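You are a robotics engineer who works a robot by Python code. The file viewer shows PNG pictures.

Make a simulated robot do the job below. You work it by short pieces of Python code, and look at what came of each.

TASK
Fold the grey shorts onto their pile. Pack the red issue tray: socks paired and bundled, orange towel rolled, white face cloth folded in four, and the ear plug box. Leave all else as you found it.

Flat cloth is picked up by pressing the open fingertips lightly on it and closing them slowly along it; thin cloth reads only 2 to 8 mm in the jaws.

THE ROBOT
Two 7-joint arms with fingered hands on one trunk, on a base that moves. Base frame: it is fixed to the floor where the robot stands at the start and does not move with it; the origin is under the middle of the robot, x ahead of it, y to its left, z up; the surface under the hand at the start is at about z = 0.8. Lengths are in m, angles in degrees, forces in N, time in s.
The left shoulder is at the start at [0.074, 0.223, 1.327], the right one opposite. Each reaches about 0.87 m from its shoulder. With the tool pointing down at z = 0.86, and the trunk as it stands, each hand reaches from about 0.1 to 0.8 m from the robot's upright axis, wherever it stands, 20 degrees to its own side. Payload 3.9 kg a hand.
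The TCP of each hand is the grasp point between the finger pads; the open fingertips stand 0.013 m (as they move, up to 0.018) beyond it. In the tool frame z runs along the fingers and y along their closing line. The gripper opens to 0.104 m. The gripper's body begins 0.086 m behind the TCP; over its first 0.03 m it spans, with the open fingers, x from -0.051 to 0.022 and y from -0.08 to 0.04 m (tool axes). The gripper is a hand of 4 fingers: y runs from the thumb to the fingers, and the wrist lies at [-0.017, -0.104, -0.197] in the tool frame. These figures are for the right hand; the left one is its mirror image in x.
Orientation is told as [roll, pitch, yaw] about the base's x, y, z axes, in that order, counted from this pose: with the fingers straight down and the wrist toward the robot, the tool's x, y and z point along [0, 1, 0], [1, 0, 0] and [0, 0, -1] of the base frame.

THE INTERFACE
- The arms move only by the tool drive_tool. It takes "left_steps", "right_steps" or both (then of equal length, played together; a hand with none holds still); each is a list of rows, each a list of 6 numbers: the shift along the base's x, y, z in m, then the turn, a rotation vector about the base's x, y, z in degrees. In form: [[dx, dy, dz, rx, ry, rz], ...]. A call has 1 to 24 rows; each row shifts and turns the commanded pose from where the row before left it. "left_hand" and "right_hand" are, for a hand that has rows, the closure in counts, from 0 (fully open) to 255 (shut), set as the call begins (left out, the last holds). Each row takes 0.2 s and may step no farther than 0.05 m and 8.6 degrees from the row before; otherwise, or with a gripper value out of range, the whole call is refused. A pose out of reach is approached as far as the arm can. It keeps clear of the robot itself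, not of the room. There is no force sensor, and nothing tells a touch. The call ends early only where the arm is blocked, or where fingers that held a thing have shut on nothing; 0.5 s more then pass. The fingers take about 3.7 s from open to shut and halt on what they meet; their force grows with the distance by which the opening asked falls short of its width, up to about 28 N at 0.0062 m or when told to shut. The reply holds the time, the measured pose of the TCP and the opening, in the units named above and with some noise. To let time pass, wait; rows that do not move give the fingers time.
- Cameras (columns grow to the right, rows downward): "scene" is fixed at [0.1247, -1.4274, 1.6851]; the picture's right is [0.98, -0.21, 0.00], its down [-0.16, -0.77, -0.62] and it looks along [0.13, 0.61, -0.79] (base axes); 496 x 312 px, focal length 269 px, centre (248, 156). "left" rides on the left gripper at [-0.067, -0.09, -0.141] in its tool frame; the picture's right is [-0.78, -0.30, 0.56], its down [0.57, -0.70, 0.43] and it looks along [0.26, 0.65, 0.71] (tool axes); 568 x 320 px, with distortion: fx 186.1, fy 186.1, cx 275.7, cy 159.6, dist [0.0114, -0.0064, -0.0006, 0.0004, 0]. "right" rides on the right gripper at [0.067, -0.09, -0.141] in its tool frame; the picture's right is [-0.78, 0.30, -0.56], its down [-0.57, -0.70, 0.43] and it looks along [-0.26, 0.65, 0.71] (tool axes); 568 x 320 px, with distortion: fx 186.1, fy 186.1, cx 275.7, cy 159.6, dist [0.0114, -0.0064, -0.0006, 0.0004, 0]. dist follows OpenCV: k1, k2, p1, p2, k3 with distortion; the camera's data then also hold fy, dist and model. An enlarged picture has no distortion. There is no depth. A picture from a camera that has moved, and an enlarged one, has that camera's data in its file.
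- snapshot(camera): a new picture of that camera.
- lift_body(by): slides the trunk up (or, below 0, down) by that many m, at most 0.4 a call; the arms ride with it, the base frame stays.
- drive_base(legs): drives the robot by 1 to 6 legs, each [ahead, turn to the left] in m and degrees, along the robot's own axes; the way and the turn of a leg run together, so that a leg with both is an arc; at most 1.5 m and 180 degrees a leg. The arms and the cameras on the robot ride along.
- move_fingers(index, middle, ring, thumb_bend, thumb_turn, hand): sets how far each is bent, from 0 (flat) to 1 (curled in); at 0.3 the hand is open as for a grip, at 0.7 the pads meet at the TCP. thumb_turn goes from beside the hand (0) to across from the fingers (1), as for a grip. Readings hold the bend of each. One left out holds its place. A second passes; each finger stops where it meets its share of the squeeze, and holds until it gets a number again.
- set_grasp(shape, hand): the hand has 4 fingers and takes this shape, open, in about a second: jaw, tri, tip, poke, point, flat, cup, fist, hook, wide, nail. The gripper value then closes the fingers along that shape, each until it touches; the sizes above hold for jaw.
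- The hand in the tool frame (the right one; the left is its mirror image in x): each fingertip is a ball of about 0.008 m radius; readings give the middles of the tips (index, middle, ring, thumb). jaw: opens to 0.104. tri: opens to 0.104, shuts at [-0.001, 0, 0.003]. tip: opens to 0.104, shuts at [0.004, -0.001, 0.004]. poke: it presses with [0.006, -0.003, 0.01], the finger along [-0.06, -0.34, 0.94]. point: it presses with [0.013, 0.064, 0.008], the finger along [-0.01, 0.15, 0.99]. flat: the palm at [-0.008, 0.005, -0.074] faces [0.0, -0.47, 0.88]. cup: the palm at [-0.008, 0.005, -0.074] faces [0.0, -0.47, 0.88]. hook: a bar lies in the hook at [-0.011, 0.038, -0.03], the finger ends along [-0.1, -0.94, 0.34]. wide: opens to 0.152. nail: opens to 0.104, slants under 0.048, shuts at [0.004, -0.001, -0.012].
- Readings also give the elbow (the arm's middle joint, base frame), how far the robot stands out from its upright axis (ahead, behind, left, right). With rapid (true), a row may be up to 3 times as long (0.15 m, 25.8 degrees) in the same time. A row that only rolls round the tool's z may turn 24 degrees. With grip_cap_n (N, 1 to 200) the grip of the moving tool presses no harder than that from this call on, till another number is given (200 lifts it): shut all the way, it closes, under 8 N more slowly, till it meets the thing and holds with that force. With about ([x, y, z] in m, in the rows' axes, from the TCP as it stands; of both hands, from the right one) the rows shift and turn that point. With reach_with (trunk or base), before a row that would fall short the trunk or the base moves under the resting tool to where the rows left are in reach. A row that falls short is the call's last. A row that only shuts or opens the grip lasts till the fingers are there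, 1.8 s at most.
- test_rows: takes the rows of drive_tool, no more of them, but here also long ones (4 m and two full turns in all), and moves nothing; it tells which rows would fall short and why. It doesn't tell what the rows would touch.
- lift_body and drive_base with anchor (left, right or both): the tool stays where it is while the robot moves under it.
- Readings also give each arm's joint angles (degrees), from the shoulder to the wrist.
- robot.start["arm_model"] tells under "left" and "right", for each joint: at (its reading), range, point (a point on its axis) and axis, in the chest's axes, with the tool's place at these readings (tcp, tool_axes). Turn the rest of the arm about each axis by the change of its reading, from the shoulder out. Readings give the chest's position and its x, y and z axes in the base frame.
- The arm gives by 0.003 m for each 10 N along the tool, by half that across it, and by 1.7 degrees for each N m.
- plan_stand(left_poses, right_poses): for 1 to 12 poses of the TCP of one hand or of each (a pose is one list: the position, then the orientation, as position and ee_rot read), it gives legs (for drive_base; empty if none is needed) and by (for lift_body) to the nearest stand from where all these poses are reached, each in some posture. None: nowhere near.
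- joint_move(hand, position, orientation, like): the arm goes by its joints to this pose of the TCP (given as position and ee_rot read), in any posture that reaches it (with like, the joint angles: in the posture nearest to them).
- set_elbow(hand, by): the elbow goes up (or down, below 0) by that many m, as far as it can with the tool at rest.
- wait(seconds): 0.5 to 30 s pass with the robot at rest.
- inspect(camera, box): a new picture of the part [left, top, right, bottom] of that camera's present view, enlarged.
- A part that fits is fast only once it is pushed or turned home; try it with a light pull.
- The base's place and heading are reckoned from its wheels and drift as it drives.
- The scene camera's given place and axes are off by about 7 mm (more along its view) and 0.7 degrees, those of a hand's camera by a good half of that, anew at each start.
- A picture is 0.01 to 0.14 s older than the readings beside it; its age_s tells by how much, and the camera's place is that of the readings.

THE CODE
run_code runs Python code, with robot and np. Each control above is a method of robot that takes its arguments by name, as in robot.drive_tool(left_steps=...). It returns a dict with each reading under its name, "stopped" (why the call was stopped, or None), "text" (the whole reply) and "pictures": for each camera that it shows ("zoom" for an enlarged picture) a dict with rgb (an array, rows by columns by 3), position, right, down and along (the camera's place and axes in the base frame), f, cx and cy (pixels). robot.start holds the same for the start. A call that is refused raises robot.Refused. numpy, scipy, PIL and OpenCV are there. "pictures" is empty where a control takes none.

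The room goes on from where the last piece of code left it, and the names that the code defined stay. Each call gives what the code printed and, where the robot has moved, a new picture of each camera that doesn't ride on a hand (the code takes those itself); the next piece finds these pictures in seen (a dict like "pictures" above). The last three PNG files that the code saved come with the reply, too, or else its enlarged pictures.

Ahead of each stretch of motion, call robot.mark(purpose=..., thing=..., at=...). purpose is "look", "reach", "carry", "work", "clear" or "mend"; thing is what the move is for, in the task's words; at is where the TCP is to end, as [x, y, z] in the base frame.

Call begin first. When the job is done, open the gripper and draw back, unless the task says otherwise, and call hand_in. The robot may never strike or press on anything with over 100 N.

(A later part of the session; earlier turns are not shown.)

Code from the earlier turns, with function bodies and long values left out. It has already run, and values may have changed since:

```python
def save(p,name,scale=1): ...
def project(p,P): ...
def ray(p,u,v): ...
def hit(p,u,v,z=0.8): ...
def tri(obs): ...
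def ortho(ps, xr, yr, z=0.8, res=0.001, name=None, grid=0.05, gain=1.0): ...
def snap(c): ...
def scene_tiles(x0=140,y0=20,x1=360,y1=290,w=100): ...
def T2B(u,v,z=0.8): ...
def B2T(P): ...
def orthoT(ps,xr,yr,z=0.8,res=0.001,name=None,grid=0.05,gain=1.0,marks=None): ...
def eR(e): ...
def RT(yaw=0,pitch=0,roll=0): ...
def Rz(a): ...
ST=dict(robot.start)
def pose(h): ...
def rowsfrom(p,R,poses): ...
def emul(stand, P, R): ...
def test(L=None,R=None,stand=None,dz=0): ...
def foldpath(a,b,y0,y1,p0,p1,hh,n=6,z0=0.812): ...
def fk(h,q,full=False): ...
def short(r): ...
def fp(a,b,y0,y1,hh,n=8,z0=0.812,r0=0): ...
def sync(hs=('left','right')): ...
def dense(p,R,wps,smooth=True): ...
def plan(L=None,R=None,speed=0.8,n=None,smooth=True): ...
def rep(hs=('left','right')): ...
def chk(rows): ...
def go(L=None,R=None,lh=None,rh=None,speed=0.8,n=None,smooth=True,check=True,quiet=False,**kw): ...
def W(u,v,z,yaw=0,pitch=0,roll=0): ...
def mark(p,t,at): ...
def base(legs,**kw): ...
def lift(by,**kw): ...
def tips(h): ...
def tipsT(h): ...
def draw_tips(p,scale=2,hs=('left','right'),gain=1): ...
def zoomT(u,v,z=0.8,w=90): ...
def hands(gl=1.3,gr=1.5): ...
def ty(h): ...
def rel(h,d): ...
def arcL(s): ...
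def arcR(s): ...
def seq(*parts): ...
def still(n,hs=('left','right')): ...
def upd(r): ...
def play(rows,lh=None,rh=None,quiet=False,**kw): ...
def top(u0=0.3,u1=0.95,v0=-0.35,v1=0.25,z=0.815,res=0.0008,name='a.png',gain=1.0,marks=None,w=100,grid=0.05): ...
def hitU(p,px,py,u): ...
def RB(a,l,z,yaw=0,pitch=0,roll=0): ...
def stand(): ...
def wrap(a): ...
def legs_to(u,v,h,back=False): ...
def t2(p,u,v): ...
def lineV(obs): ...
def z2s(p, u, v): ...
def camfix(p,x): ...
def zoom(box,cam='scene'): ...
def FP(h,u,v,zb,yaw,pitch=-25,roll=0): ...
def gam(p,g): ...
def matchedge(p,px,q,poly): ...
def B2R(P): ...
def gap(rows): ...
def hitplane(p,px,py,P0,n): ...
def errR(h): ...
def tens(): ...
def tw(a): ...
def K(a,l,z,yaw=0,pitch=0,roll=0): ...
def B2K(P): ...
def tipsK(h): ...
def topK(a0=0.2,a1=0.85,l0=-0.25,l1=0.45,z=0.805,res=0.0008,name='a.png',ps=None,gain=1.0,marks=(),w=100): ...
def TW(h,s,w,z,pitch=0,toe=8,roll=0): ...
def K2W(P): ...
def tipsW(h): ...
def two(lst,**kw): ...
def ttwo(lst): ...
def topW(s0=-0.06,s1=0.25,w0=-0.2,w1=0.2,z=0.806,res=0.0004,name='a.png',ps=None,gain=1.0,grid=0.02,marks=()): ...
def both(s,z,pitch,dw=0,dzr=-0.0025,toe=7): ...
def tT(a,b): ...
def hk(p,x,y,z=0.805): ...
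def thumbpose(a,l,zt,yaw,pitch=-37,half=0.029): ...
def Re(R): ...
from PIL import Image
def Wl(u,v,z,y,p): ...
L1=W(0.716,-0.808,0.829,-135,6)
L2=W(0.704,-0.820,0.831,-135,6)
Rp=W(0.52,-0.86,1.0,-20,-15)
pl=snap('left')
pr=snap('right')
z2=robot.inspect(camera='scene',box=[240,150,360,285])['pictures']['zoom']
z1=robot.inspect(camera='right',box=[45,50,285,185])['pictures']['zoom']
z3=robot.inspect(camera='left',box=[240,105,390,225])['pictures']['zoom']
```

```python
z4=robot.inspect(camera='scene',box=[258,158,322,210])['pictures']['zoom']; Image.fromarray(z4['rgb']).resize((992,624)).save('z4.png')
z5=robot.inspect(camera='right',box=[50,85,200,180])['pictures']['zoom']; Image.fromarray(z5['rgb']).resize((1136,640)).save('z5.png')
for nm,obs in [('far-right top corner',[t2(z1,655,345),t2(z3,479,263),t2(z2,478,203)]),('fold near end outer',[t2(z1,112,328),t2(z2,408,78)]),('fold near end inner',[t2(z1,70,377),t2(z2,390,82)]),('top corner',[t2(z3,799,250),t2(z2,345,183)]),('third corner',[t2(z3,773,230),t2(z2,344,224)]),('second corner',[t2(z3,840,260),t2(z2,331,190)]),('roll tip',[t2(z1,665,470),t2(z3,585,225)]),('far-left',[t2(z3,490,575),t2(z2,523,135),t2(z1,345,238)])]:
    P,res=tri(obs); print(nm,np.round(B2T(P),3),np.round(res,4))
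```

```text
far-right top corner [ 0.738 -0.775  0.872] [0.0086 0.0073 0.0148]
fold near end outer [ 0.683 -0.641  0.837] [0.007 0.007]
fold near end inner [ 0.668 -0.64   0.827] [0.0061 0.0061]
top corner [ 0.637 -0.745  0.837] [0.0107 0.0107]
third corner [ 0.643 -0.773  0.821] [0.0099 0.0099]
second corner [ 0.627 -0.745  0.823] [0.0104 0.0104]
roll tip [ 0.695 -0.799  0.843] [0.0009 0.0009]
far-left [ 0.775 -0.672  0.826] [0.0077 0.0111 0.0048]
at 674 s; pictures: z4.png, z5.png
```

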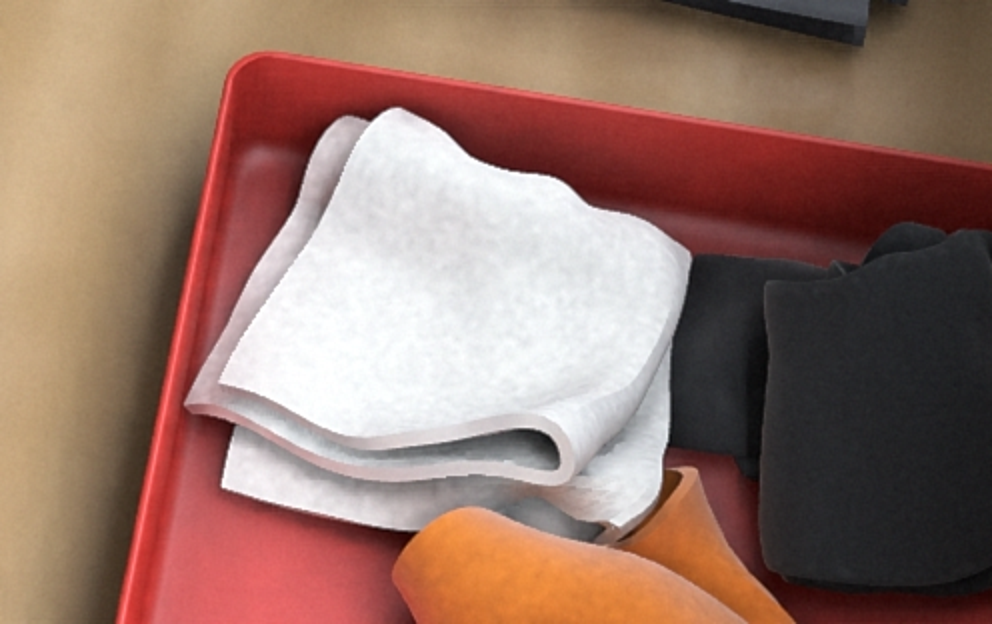

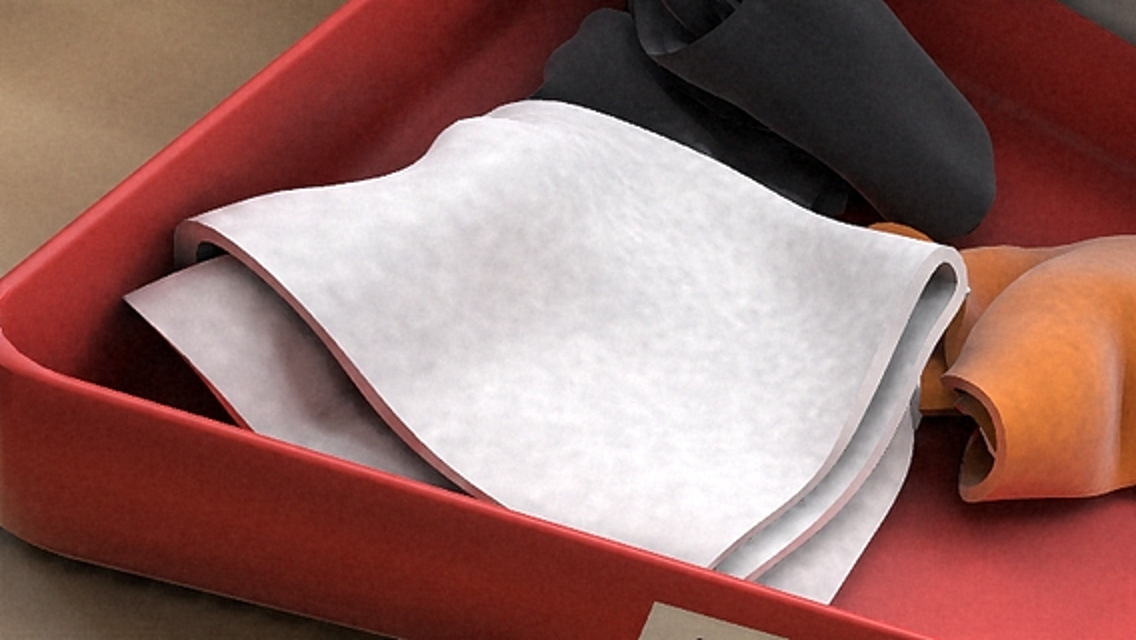

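```python
Lp=W(0.738,-0.748,0.836,-87,-5)
mark('work','white face cloth',Lp)
r=upd(robot.lift_body(by=0.15,anchor='left')); sync(); rep()
go(L=[W(0.72,-0.70,0.955,-85,-8),W(0.730,-0.742,0.895,-87,-5)],lh=170,n=8)
print(tipsT('left'))
go(L=[W(0.734,-0.745,0.86,-87,-3),W(0.744,-0.751,0.838,-87,-3)],n=6)
print(tipsT('left'))
z1=robot.inspect(camera='right',box=[45,50,285,215])['pictures']['zoom']; Image.fromarray(z1['rgb']).resize((1136,640)).save('z1.png')
z4=robot.inspect(camera='scene',box=[258,158,322,210])['pictures']['zoom']; Image.fromarray(z4['rgb']).resize((992,624)).save('z4.png')
pl=snap('left'); save(pl,'l.png',2)
```

```text
l T [ 0.6999 -0.6007  0.999 ] rpyT [ -0.1 -10.  -78. ] err [0. 0. 0.] w 0.0466 bend [0.52, 0.52, 0.52, 0.52, 1.0] q [110, 70, -139, 114, -50, -5, 155]
r T [ 0.5209 -0.8583  1.1493] rpyT [ -0.3 -15.2 -20. ] err [0. 0. 0.] w 0.0685 bend [0.43, 0.43, 0.43, 0.45, 0.99] q [35, 103, -38, 143, 48, -43, 65]
  t 676.4 chest z 1.2703 base [0.0406, -0.4358, -58.4] stopped None
l T [ 0.729  -0.7411  0.8961] rpyT [ -0.2  -4.9 -86.9] err [-1.   0.9  1.1] w 0.0344 bend [0.56, 0.57, 0.57, 0.56, 1.0] q [81, 41, -111, 72, -42, 12, 139]
  t 678.6 chest z 1.2703 base [0.0406, -0.4358, -58.4] stopped None
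[[ 0.72152995 -0.76640628  0.8939476 ]
 [ 0.74140035 -0.76528475  0.8944762 ]
 [ 0.76277662 -0.76407638  0.89740787]
 [ 0.72779394 -0.71553513  0.89129652]]
l T [ 0.7424 -0.7511  0.8405] rpyT [ -0.   -3.3 -87. ] err [-1.6 -0.1  2.5] w 0.0347 bend [0.58, 0.57, 0.57, 0.56, 1.0] q [72, 33, -106, 57, -39, 16, 130]
  t 680.3 chest z 1.2701 base [0.0406, -0.4358, -58.4] stopped None
[[ 0.73455701 -0.77651099  0.83813389]
 [ 0.75481843 -0.77524342  0.83822221]
 [ 0.77619052 -0.77415037  0.84122875]
 [ 0.74129147 -0.72540348  0.8364134 ]]
at 681 s; pictures: scene, z1.png, z4.png, l.png
```

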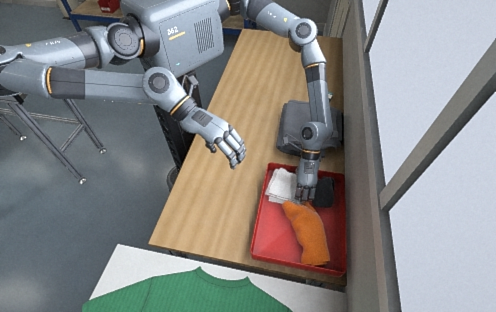

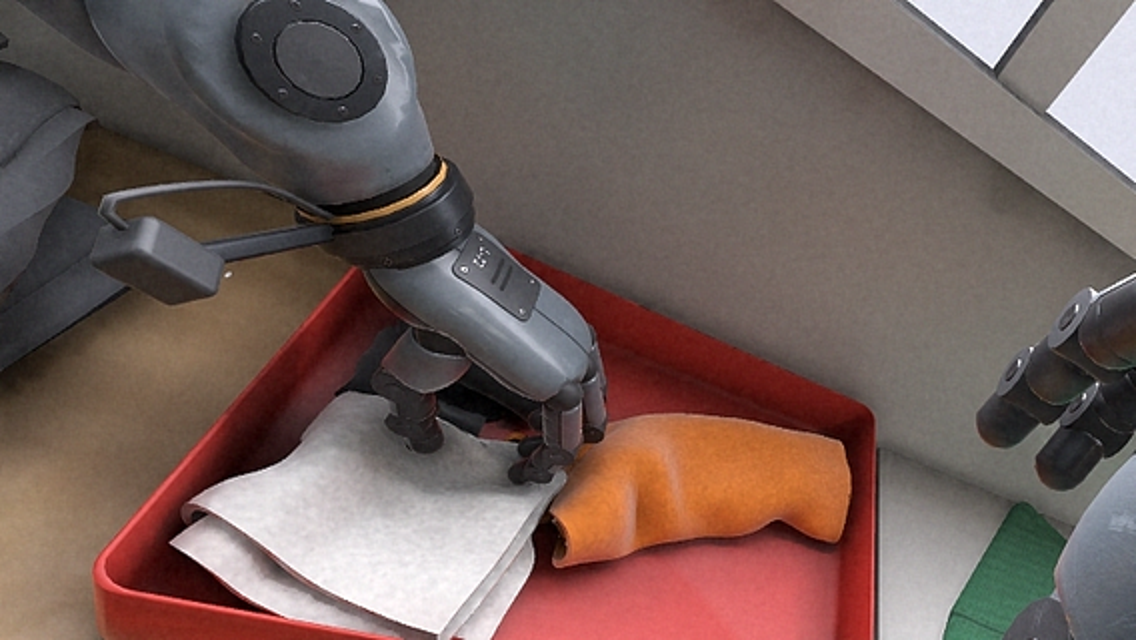

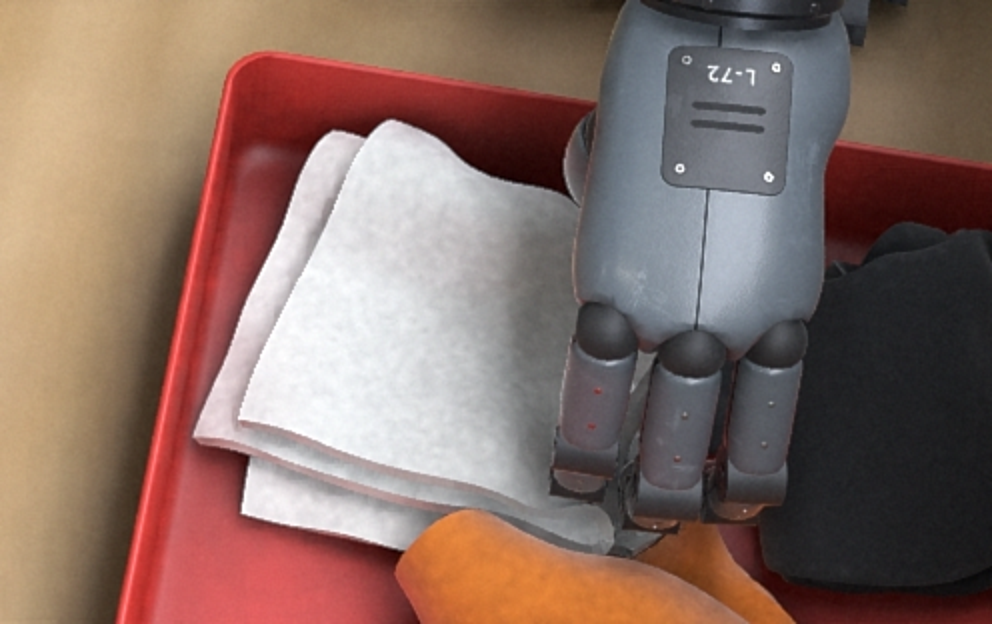

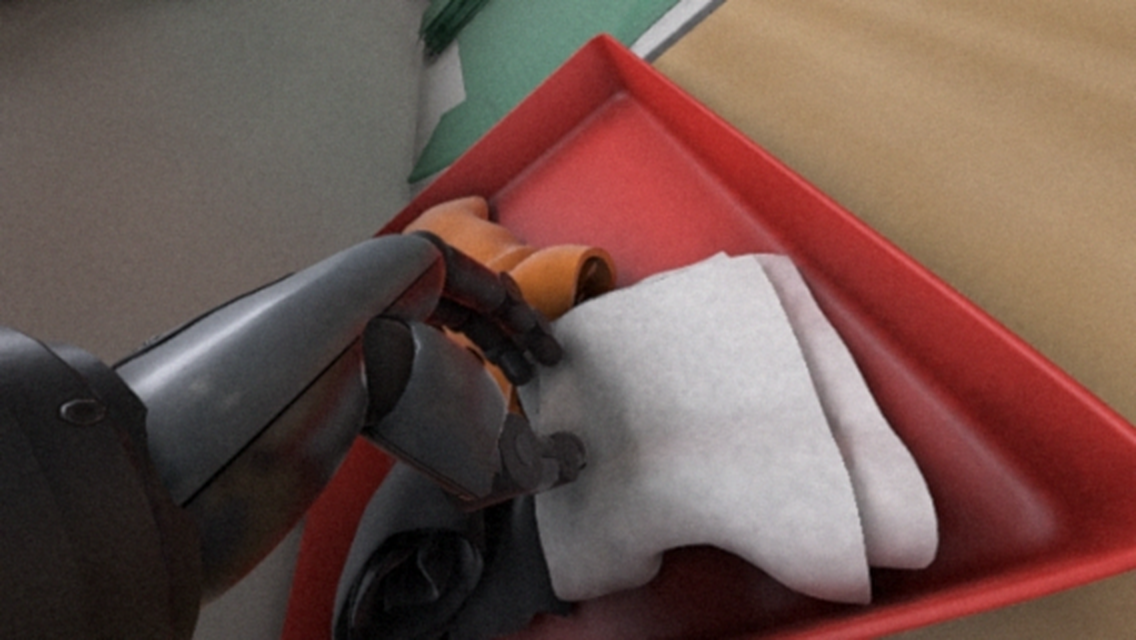

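```python
for yaw,pit in ((-105,0),(-105,-15),(-15,-20),(-15,-10)):
    Ll=[W(0.742,-0.748,0.92,-87,-3),W(0.76,-0.45,1.0,(yaw-87)/2,-5),W(0.835,-0.15,0.93,yaw,pit),W(0.838,-0.15,0.825,yaw,pit),W(0.82,-0.15,0.95,yaw,pit),W(0.72,-0.55,0.98,-80,pit),W(0.675,-0.905,0.93,-80,pit),W(0.675,-0.905,0.83,-80,pit)]
    r=test(L=Ll); print(yaw,pit,short(r))
print(r['text'][:1500])
```

```text
-105 0 l:8 joint 3 at its end (1 is at the shoulder) 0.051 0.0
-105 -15 
-15 -20 
-15 -10 l:8 joint 4 at its end (1 is at the shoulder) 0.006 0.0
left hand would fall short: row 8 (row 8: joint 4 at its end (1 is at the shoulder); short by 0.006 m and 0.0 degrees; another posture of the arm reaches the last pose; with reach_with the robot looks for a place from which the rows are in reach)
left fingertips at the last pose, as now bent (base frame): [[0.249, -1.119, 0.829], [0.268, -1.125, 0.829], [0.289, -1.129, 0.833], [0.269, -1.073, 0.821]]
at 681 s; pictures: scene
```

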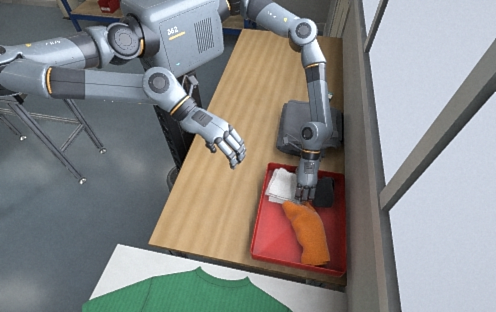

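```python
Lp=W(0.75,-0.19,0.97,-25,-18)
mark('reach','ear plug box',W(0.838,-0.15,0.825,-15,-18))
go(L=[W(0.742,-0.750,0.90,-87,-4),W(0.735,-0.62,0.985,-75,-8),W(0.735,-0.36,0.995,-45,-14),Lp],lh=40,n=20)
pl=snap('left'); save(pl,'l.png',2)
z2=robot.inspect(camera='scene',box=[240,150,360,285])['pictures']['zoom']; Image.fromarray(z2['rgb']).resize((992,624)).save('z2.png')
z1=robot.inspect(camera='scene',box=[295,75,355,115])['pictures']['zoom']; Image.fromarray(z1['rgb']).resize((992,624)).save('z1.png')
print(B2T(np.array(ST['left_elbow'])))
```

```text
l T [ 0.75   -0.1889  0.9709] rpyT [  0.1 -18.  -24.7] err [-0.   1.1  0.9] w 0.0876 bend [0.37, 0.37, 0.36, 0.37, 0.99] q [-43, 12, 44, 126, -114, 52, 147]
  t 687.0 chest z 1.2708 base [0.0406, -0.4358, -58.3] stopped None
[ 0.27680282 -0.07895059  1.0579    ]
at 687 s; pictures: scene, l.png, z2.png, z1.png
```

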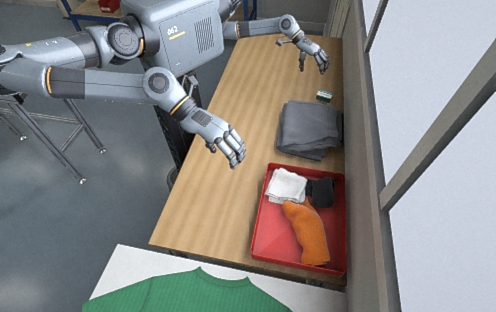

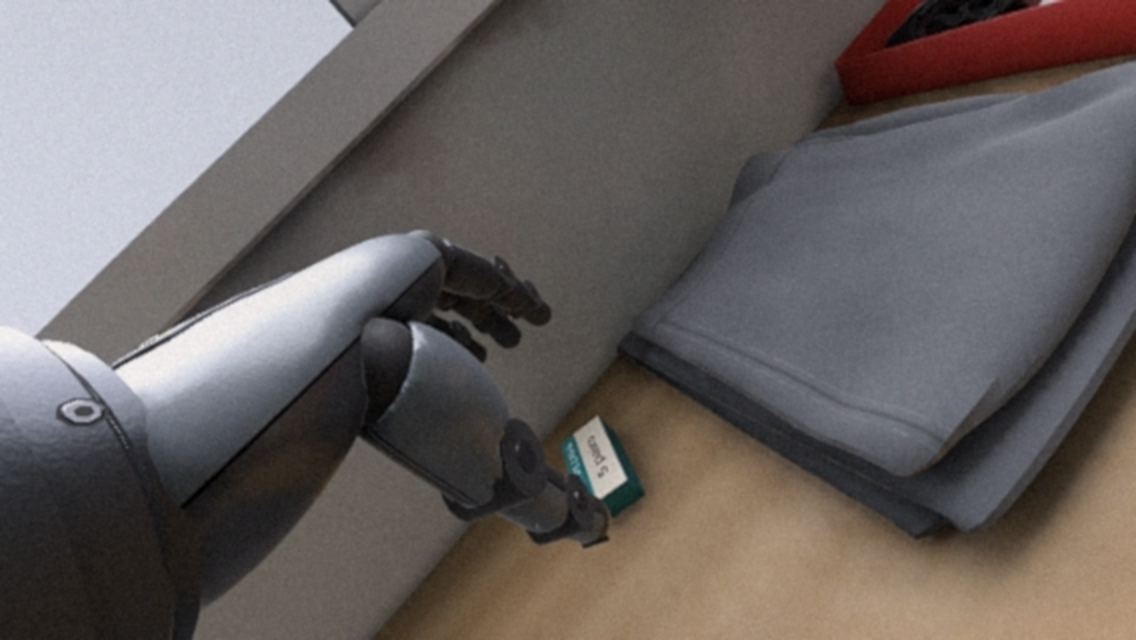

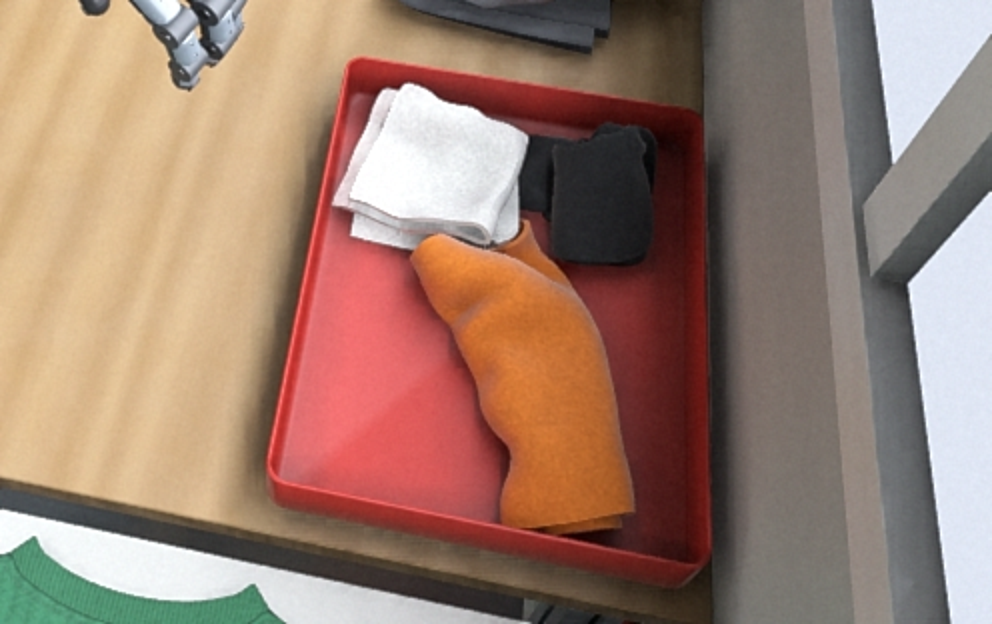

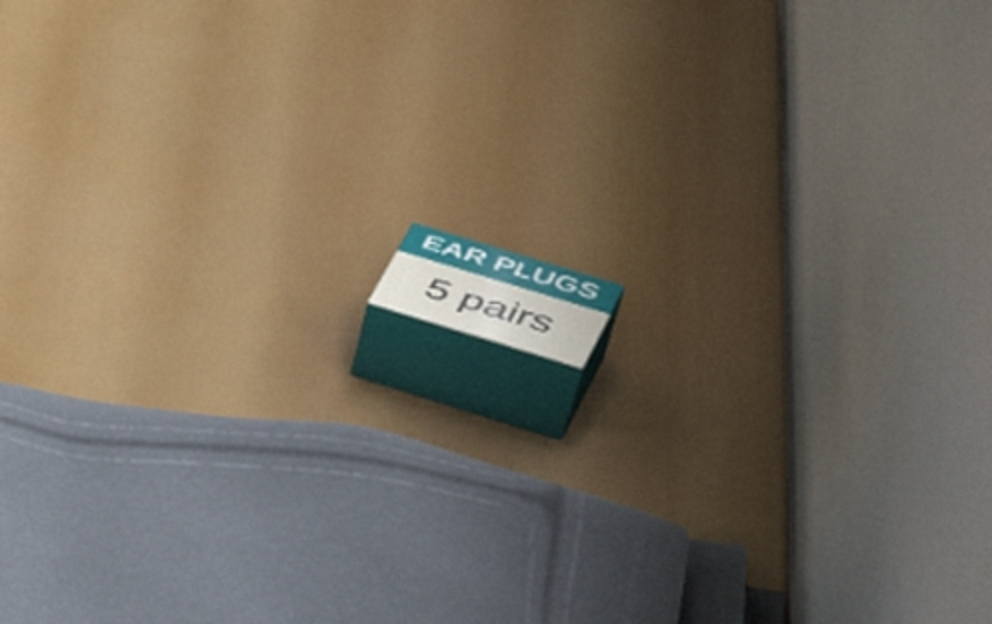

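```python
z3=robot.inspect(camera='left',box=[255,195,345,275])['pictures']['zoom']; Image.fromarray(z3['rgb']).resize((1136,640)).save('z3.png')
H=lambda p,x,y,z: np.round(B2T(hit(p,x/2,y/2,z)),4)
print('scene bottom',H(z1,352,374,0.802),H(z1,562,438,0.802))
for zt in (0.83,0.835,0.84):
    print(zt,H(z1,367,303,zt),H(z1,584,370,zt),H(z1,624,285,zt),H(z1,412,224,zt))
print('wall scene',H(z1,785,400,0.802))
print('left bottom',H(pl,645,494,0.802),H(pl,612,430,0.802),H(pl,612,519,0.802))
for zt in (0.83,0.835):
    print(zt,H(pl,628,480,zt),H(pl,597,416,zt),H(pl,561,443,zt))
print('wall left',H(pl,600,375,0.802),H(pl,430,572,0.802))
```

```text
scene bottom [ 0.8062 -0.1542  0.802 ] [ 0.8729 -0.1726  0.802 ]
0.83 [ 0.8054 -0.1535  0.83  ] [ 0.8731 -0.1732  0.83  ] [ 0.8853 -0.1285  0.83  ] [ 0.8181 -0.1106  0.83  ]
0.835 [ 0.8047 -0.16    0.835 ] [ 0.872  -0.1796  0.835 ] [ 0.8841 -0.1352  0.835 ] [ 0.8173 -0.1173  0.835 ]
0.84 [ 0.8039 -0.1665  0.84  ] [ 0.8709 -0.1859  0.84  ] [ 0.8829 -0.1418  0.84  ] [ 0.8164 -0.124   0.84  ]
wall scene [ 0.9428 -0.14    0.802 ]
left bottom [ 0.7981 -0.1733  0.802 ] [ 0.8675 -0.1937  0.802 ] [ 0.8074 -0.1402  0.802 ]
0.83 [ 0.7968 -0.1738  0.83  ] [ 0.8659 -0.1944  0.83  ] [ 0.8798 -0.1528  0.83  ]
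0.835 [ 0.7929 -0.1743  0.835 ] [ 0.8606 -0.1944  0.835 ] [ 0.8743 -0.1536  0.835 ]
wall left [ 0.9334 -0.2309  0.802 ] [0.9388 0.046  0.802 ]
at 687 s; pictures: z3.png
```

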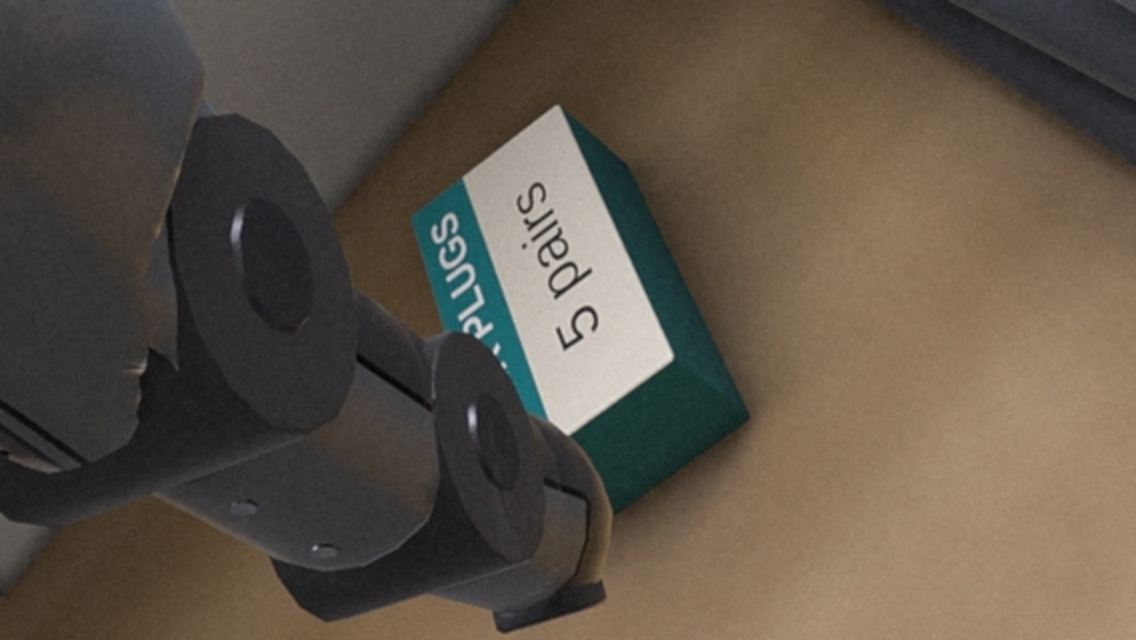

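```python
Lg=W(0.8375,-0.163,0.8215,-16.5,-3)
for dz in (0,-0.06,-0.1):
    print(dz,short(test(L=[W(0.80,-0.2,0.95,-20,-3),W(0.72,-0.55,0.98,-60,-3),W(0.678,-0.912,0.90,-85,-3),W(0.678,-0.912,0.8235,-85,-3)],dz=dz)))
mark('reach','ear plug box',Lg)
go(L=[W(0.815,-0.168,0.915,-18,-9),W(0.8365,-0.163,0.862,-16.5,-4)],n=8)
print(tipsT('left'))
pl=snap('left'); save(pl,'l.png',2)
z1=robot.inspect(camera='scene',box=[295,65,355,115])['pictures']['zoom']; Image.fromarray(z1['rgb']).resize((992,624)).save('z1.png')
```

```text
0 l:4 joint 5 at its end (1 is at the shoulder) 0.077 0.0
-0.06 l:4 the arm is stretched 0.019 0.0
-0.1 
l T [ 0.836  -0.1625  0.8632] rpyT [ -0.1  -4.  -16.7] err [-0.5  0.5  1.2] w 0.0876 bend [0.37, 0.37, 0.36, 0.37, 0.99] q [-24, 23, 40, 100, -132, 57, 158]
  t 689.2 chest z 1.2709 base [0.0406, -0.4358, -58.4] stopped None
[[ 0.88209314 -0.18870414  0.86282293]
 [ 0.88796644 -0.16718264  0.86364703]
 [ 0.89652928 -0.14479321  0.86703689]
 [ 0.78616048 -0.14687091  0.85643732]]
at 689 s; pictures: scene, l.png, z1.png
```

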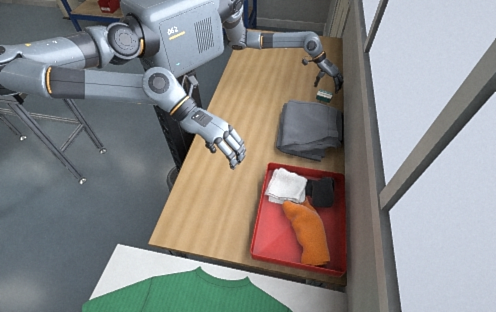

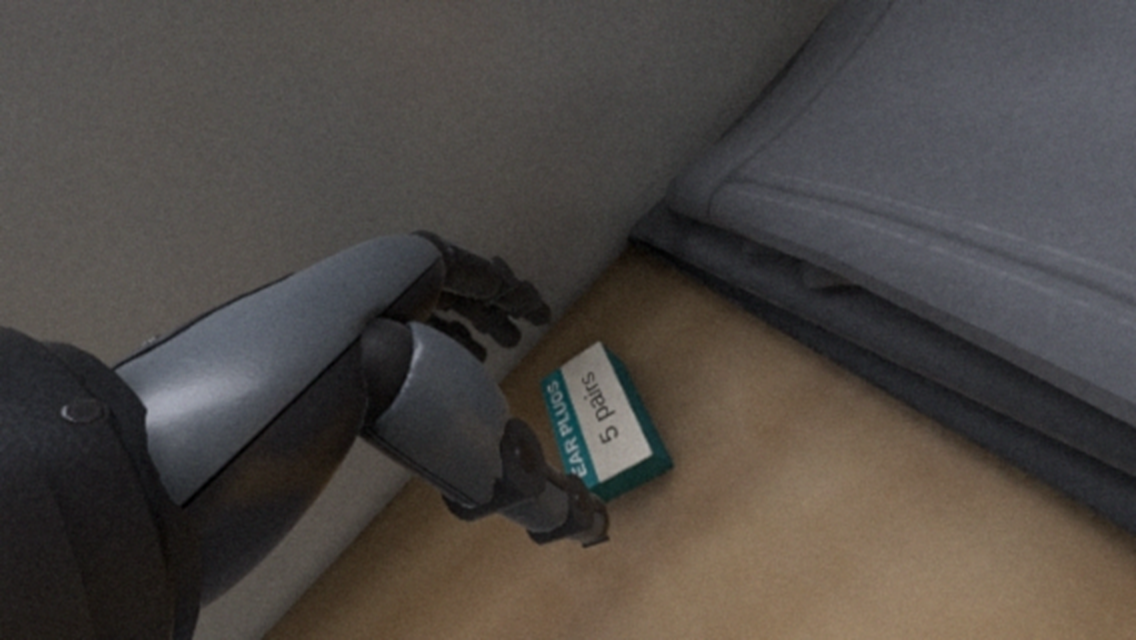

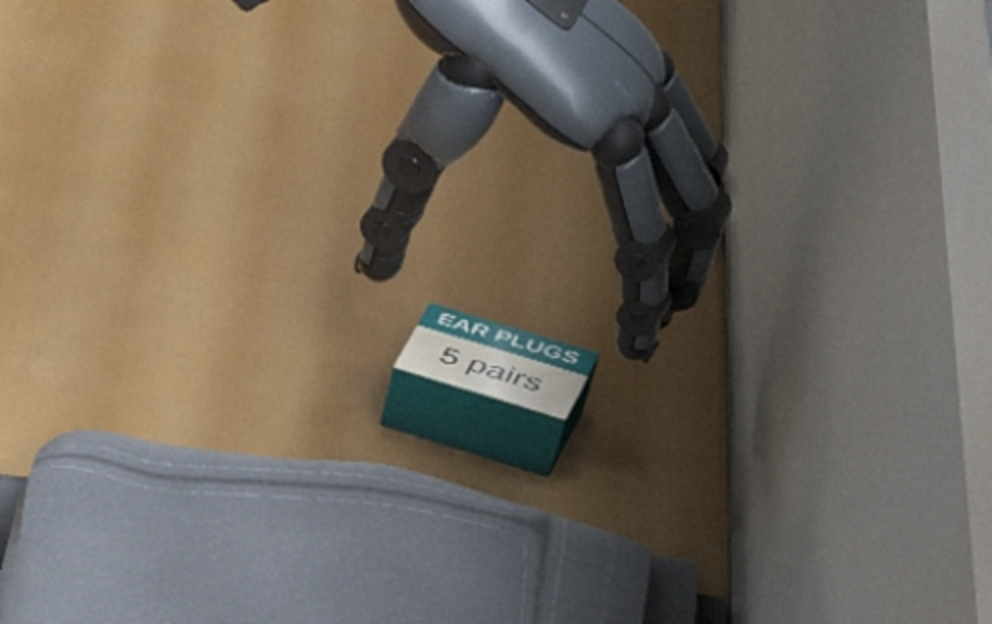

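```python
c=[H(pl,652,454,0.83),H(pl,601,341,0.83),H(pl,541,381,0.83)]
print(c,H(pl,673,467,0.802))
cen=(c[0]+c[2])/2; print(cen)
assert np.hypot(cen[0]-0.838,cen[1]+0.163)<0.008
Lg=W(cen[0],cen[1],0.8212,-16.5,-2)
mark('reach','ear plug box',Lg)
go(L=[Lg],n=4)
print(tipsT('left'))
go(L=[Lg],lh=110,n=6,grip_cap_n=5)
upd(robot.wait(seconds=0.5)); rep(['left'])
print(tipsT('left'))
pl=snap('left'); save(pl,'l.png',2)
z1=robot.inspect(camera='scene',box=[295,70,355,115])['pictures']['zoom']; Image.fromarray(z1['rgb']).resize((992,624)).save('z1.png')
```

```text
[array([ 0.7966, -0.174 ,  0.83  ]), array([ 0.8637, -0.1963,  0.83  ]), array([ 0.8775, -0.153 ,  0.83  ])] [ 0.7968 -0.1736  0.802 ]
[ 0.83705 -0.1635   0.83   ]
l T [ 0.8368 -0.1637  0.8216] rpyT [ -0.1  -1.9 -16.7] err [-0.3 -0.2  0.4] w 0.0876 bend [0.37, 0.37, 0.36, 0.37, 0.99] q [-22, 23, 37, 94, -134, 54, 156]
  t 690.4 chest z 1.2716 base [0.0406, -0.4358, -58.4] stopped None
[[ 0.88278413 -0.18989692  0.81933045]
 [ 0.88868672 -0.1683842   0.82017448]
 [ 0.8973674  -0.14603012  0.82349728]
 [ 0.78669419 -0.1480165   0.8167567 ]]
l T [ 0.8367 -0.1634  0.8218] rpyT [ -0.   -1.9 -16.7] err [-0.4  0.1  0.6] w 0.0651 bend [0.45, 0.44, 0.49, 0.45, 0.99] q [-22, 23, 37, 94, -134, 54, 156]
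  t 692.2 chest z 1.2715 base [0.0406, -0.4358, -58.4] stopped None
l T [ 0.8366 -0.1634  0.8218] rpyT [ -0.   -1.9 -16.7] err [-0.5  0.1  0.6] w 0.0651 bend [0.45, 0.44, 0.49, 0.45, 0.99] q [-22, 23, 37, 94, -134, 54, 156]
  t 692.7 chest z 1.2715 base [0.0406, -0.4358, -58.4] stopped None
[[ 0.87352375 -0.18474611  0.81877504]
 [ 0.8788563  -0.16452562  0.81885178]
 [ 0.87908089 -0.14141543  0.82254076]
 [ 0.79669953 -0.15094418  0.8173125 ]]
at 693 s; pictures: scene, l.png, z1.png
```

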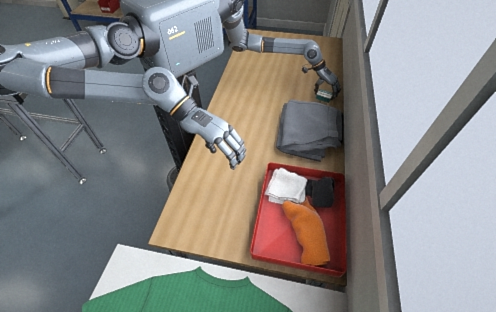

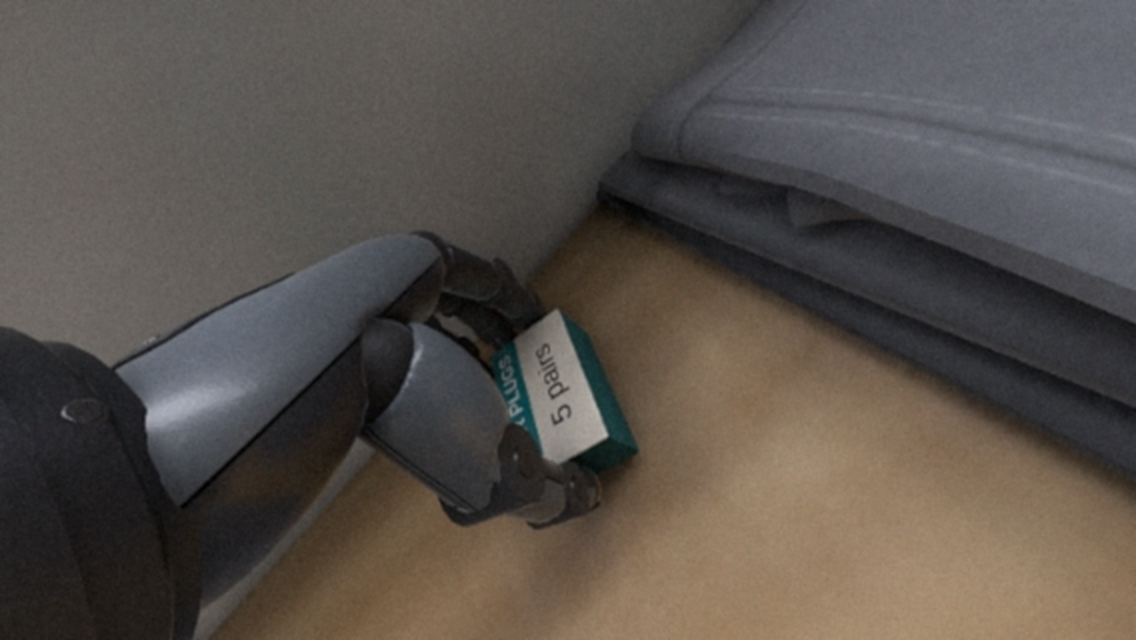

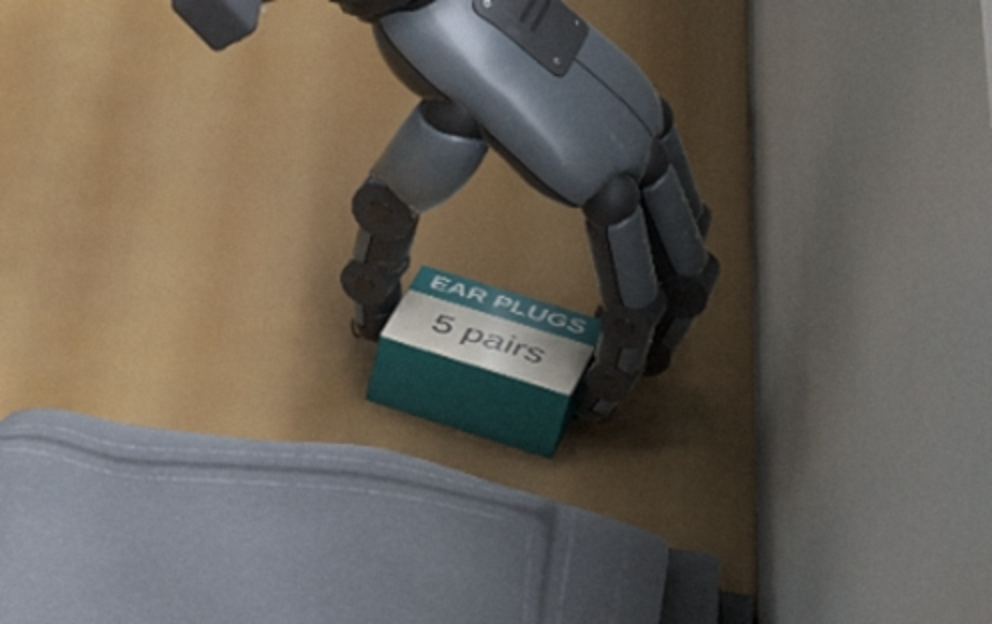

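```python
Lp=W(0.679,-0.910,0.8235,-85,-2)
mark('carry','ear plug box',Lp)
go(L=[W(0.835,-0.1635,0.86,-16.5,-2)],n=3)
assert ST['left_gripper_width']>0.06
go(L=[W(0.81,-0.185,0.935,-20,-3),W(0.76,-0.36,0.965,-40,-3),W(0.705,-0.64,0.965,-68,-3),W(0.679,-0.908,0.955,-85,-2)],
   R=[W(0.51,-0.86,1.15,-21,-15),W(0.48,-0.87,1.15,-26,-15),W(0.44,-0.885,1.15,-33,-15),W(0.41,-0.895,1.15,-38,-15)],n=24)
pl=snap('left'); save(pl,'l.png',2)
z2=robot.inspect(camera='scene',box=[240,150,360,285])['pictures']['zoom']; Image.fromarray(z2['rgb']).resize((992,624)).save('z2.png')
orthoT([pl],(0.6,0.93),(-1.02,-0.62),0.806,0.0005,'b.png',gain=1.3)
```

```text
l T [ 0.8344 -0.1635  0.8615] rpyT [ -0.   -1.9 -16.7] err [-0.6  0.   1.5] w 0.0651 bend [0.45, 0.44, 0.49, 0.45, 0.99] q [-24, 24, 39, 100, -133, 59, 159]
  t 693.8 chest z 1.2715 base [0.0406, -0.4358, -58.4] stopped None
WOULD FALL SHORT right: row 18, 19, 20, 21, 22, 23, 24 (row 18: the arm would meet the robot's body; short by 0.004 m and 1.0 degrees; another posture of the arm reaches the last pose; with reach_with the robot looks for a place from which the rows are in reach)
Traceback (most recent call last):
  File "code236", line 5, in <module>
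    go(L=[W(0.81,-0.185,0.935,-20,-3),W(0.76,-0.36,0.965,-40,-3),W(0.705,-0.64,0.965,-68,-3),W(0.679,-0.908,0.955,-85,-2)],
    ~~^^^^^^^^^^^^^^^^^^^^^^^^^^^^^^^^^^^^^^^^^^^^^^^^^^^^^^^^^^^^^^^^^^^^^^^^^^^^^^^^^^^^^^^^^^^^^^^^^^^^^^^^^^^^^^^^^^^^^
  File "code10", line 69, in go
    if c: print('WOULD FALL SHORT',c); raise RuntimeError('short')
                                       ^^^^^^^^^^^^^^^^^^^^^^^^^^^
RuntimeError: short
at 694 s; pictures: scene
```

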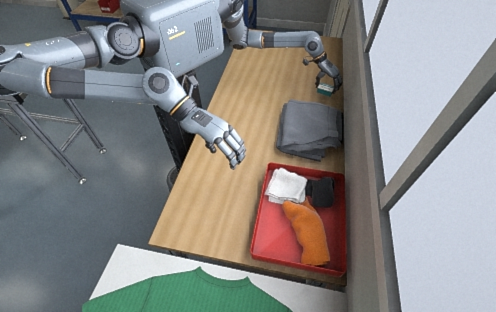

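```python
go(L=[W(0.81,-0.185,0.935,-20,-3),W(0.76,-0.36,0.965,-40,-3),W(0.705,-0.64,0.965,-68,-3),W(0.679,-0.908,0.955,-85,-2)],
   R=[W(0.512,-0.872,1.145,-21,-15),W(0.485,-0.91,1.135,-26,-15),W(0.445,-0.965,1.12,-33,-15),W(0.41,-1.01,1.11,-38,-15)],n=24)
pl=snap('left'); save(pl,'l.png',2)
z2=robot.inspect(camera='scene',box=[240,150,360,285])['pictures']['zoom']; Image.fromarray(z2['rgb']).resize((992,624)).save('z2.png')
orthoT([pl],(0.6,0.93),(-1.02,-0.62),0.806,0.0005,'b.png',gain=1.3)
```

```text
l T [ 0.6791 -0.9071  0.9563] rpyT [  0.2  -2.1 -85. ] err [0.1 0.9 1.3] w 0.0651 bend [0.45, 0.44, 0.49, 0.45, 0.99] q [66, -3, -21, 29, -137, 52, 152]
r T [ 0.4094 -1.0099  1.1105] rpyT [  0.1 -14.9 -37.9] err [-0.6  0.1  0.5] w 0.0685 bend [0.43, 0.43, 0.43, 0.45, 0.99] q [33, 126, -59, 132, 27, -18, 90]
  t 699.1 chest z 1.2715 base [0.0406, -0.4358, -58.4] stopped None
at 699 s; pictures: scene, l.png, z2.png, b.png
```

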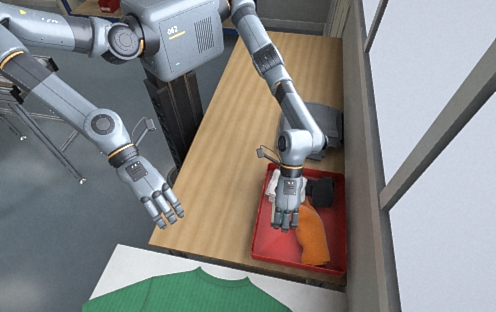

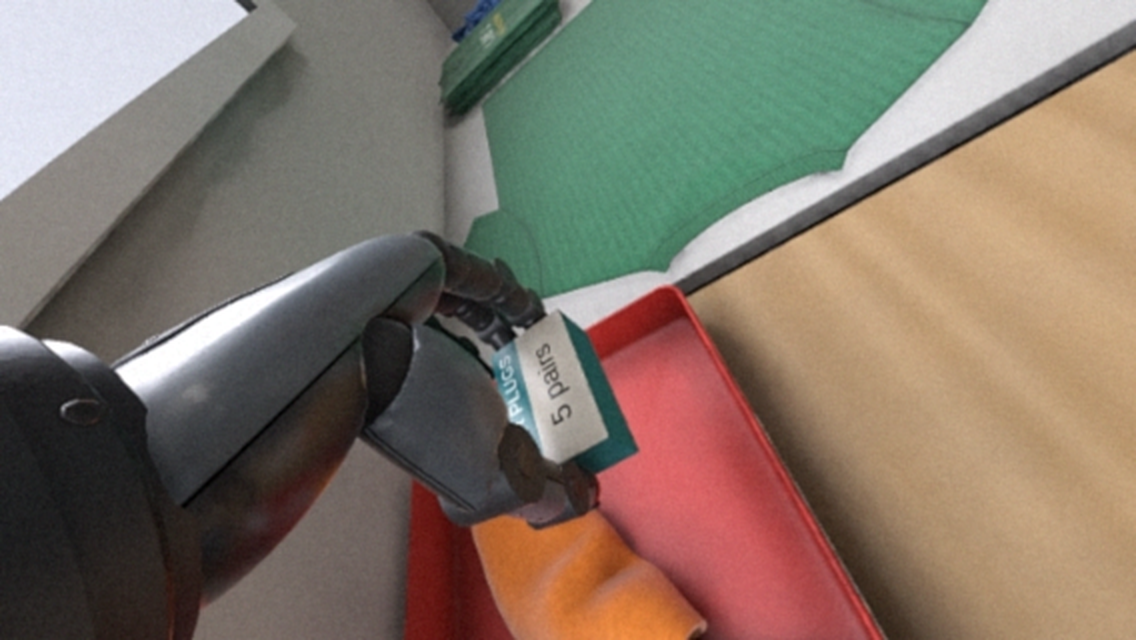

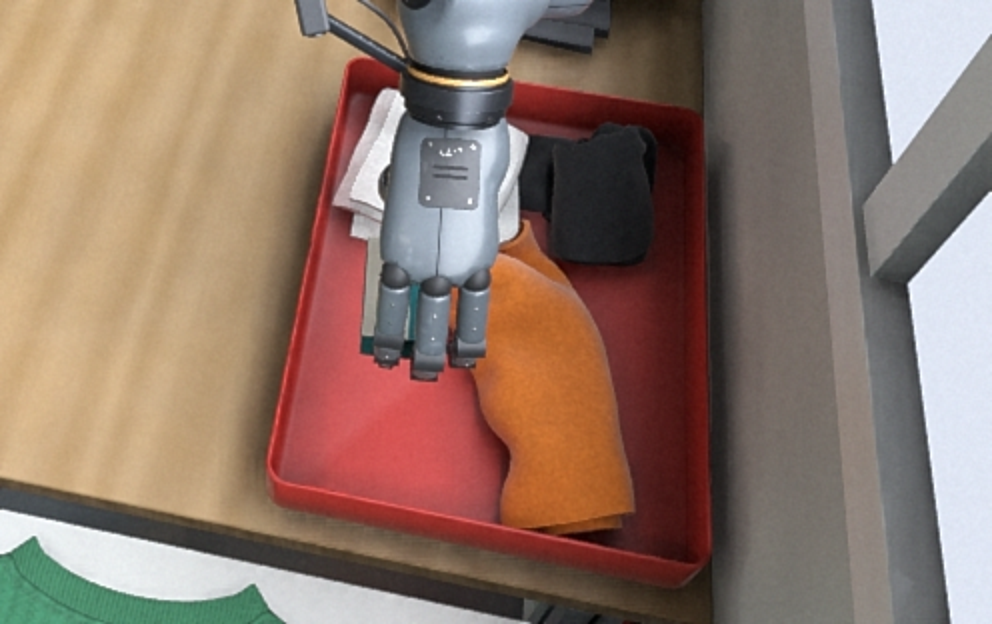

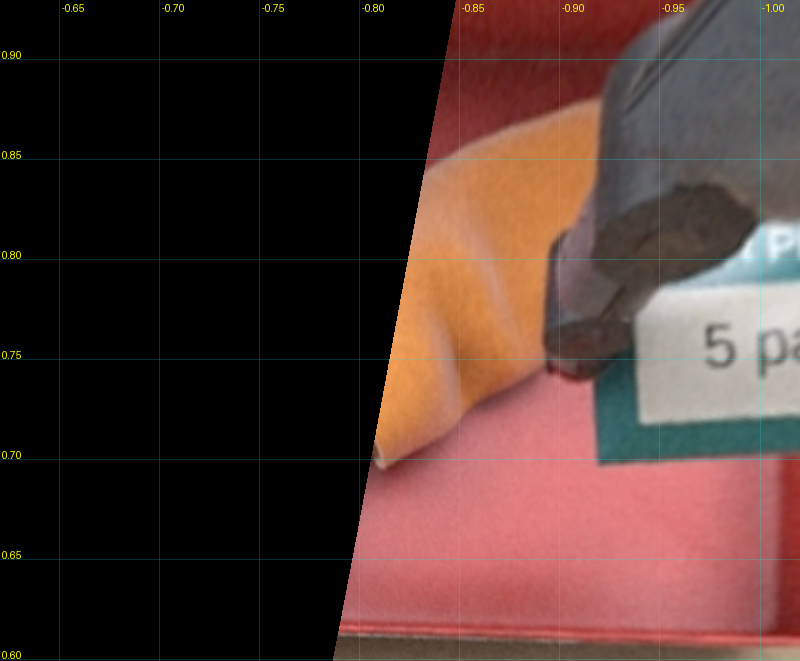

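```python
e=B2T(np.array(ST['left_elbow'])); print(e); assert e[2]>1.08
Lp=W(0.679,-0.908,0.8245,-85,-2)
mark('carry','ear plug box',Lp)
lift(-0.11)
go(L=[Lp],n=4)
print(tipsT('left'))
pl=snap('left'); save(pl,'l.png',2)
z2=robot.inspect(camera='scene',box=[240,190,330,275])['pictures']['zoom']; Image.fromarray(z2['rgb']).resize((992,624)).save('z2.png')
```

```text
[ 0.57482544 -0.4698482   1.1711    ]
l T [ 0.6781 -0.9075  0.8465] rpyT [  0.2  -2.2 -85. ] err [0. 0. 0.] w 0.0645 bend [0.45, 0.44, 0.49, 0.46, 0.99] q [66, -3, -23, 29, -135, 52, 153]
r T [ 0.4093 -1.0098  1.001 ] rpyT [  0.1 -14.9 -37.9] err [0. 0. 0.] w 0.0685 bend [0.43, 0.43, 0.43, 0.45, 0.99] q [32, 126, -58, 132, 26, -18, 91]
  t 701.1 chest z 1.1624 base [0.0406, -0.4358, -58.4] stopped None
l T [ 0.679  -0.9081  0.8268] rpyT [  0.2  -1.8 -85. ] err [-0.  -0.1  2.3] w 0.0643 bend [0.45, 0.44, 0.49, 0.46, 0.99] q [68, -3, -28, 22, -128, 47, 150]
  t 702.4 chest z 1.1612 base [0.0406, -0.4358, -58.4] stopped None
[[ 0.67283695 -0.95031039  0.82366841]
 [ 0.69328289 -0.94881089  0.82404921]
 [ 0.71513762 -0.93945543  0.82759691]
 [ 0.67583303 -0.86642921  0.82238718]]
at 702 s; pictures: scene, l.png, z2.png
```

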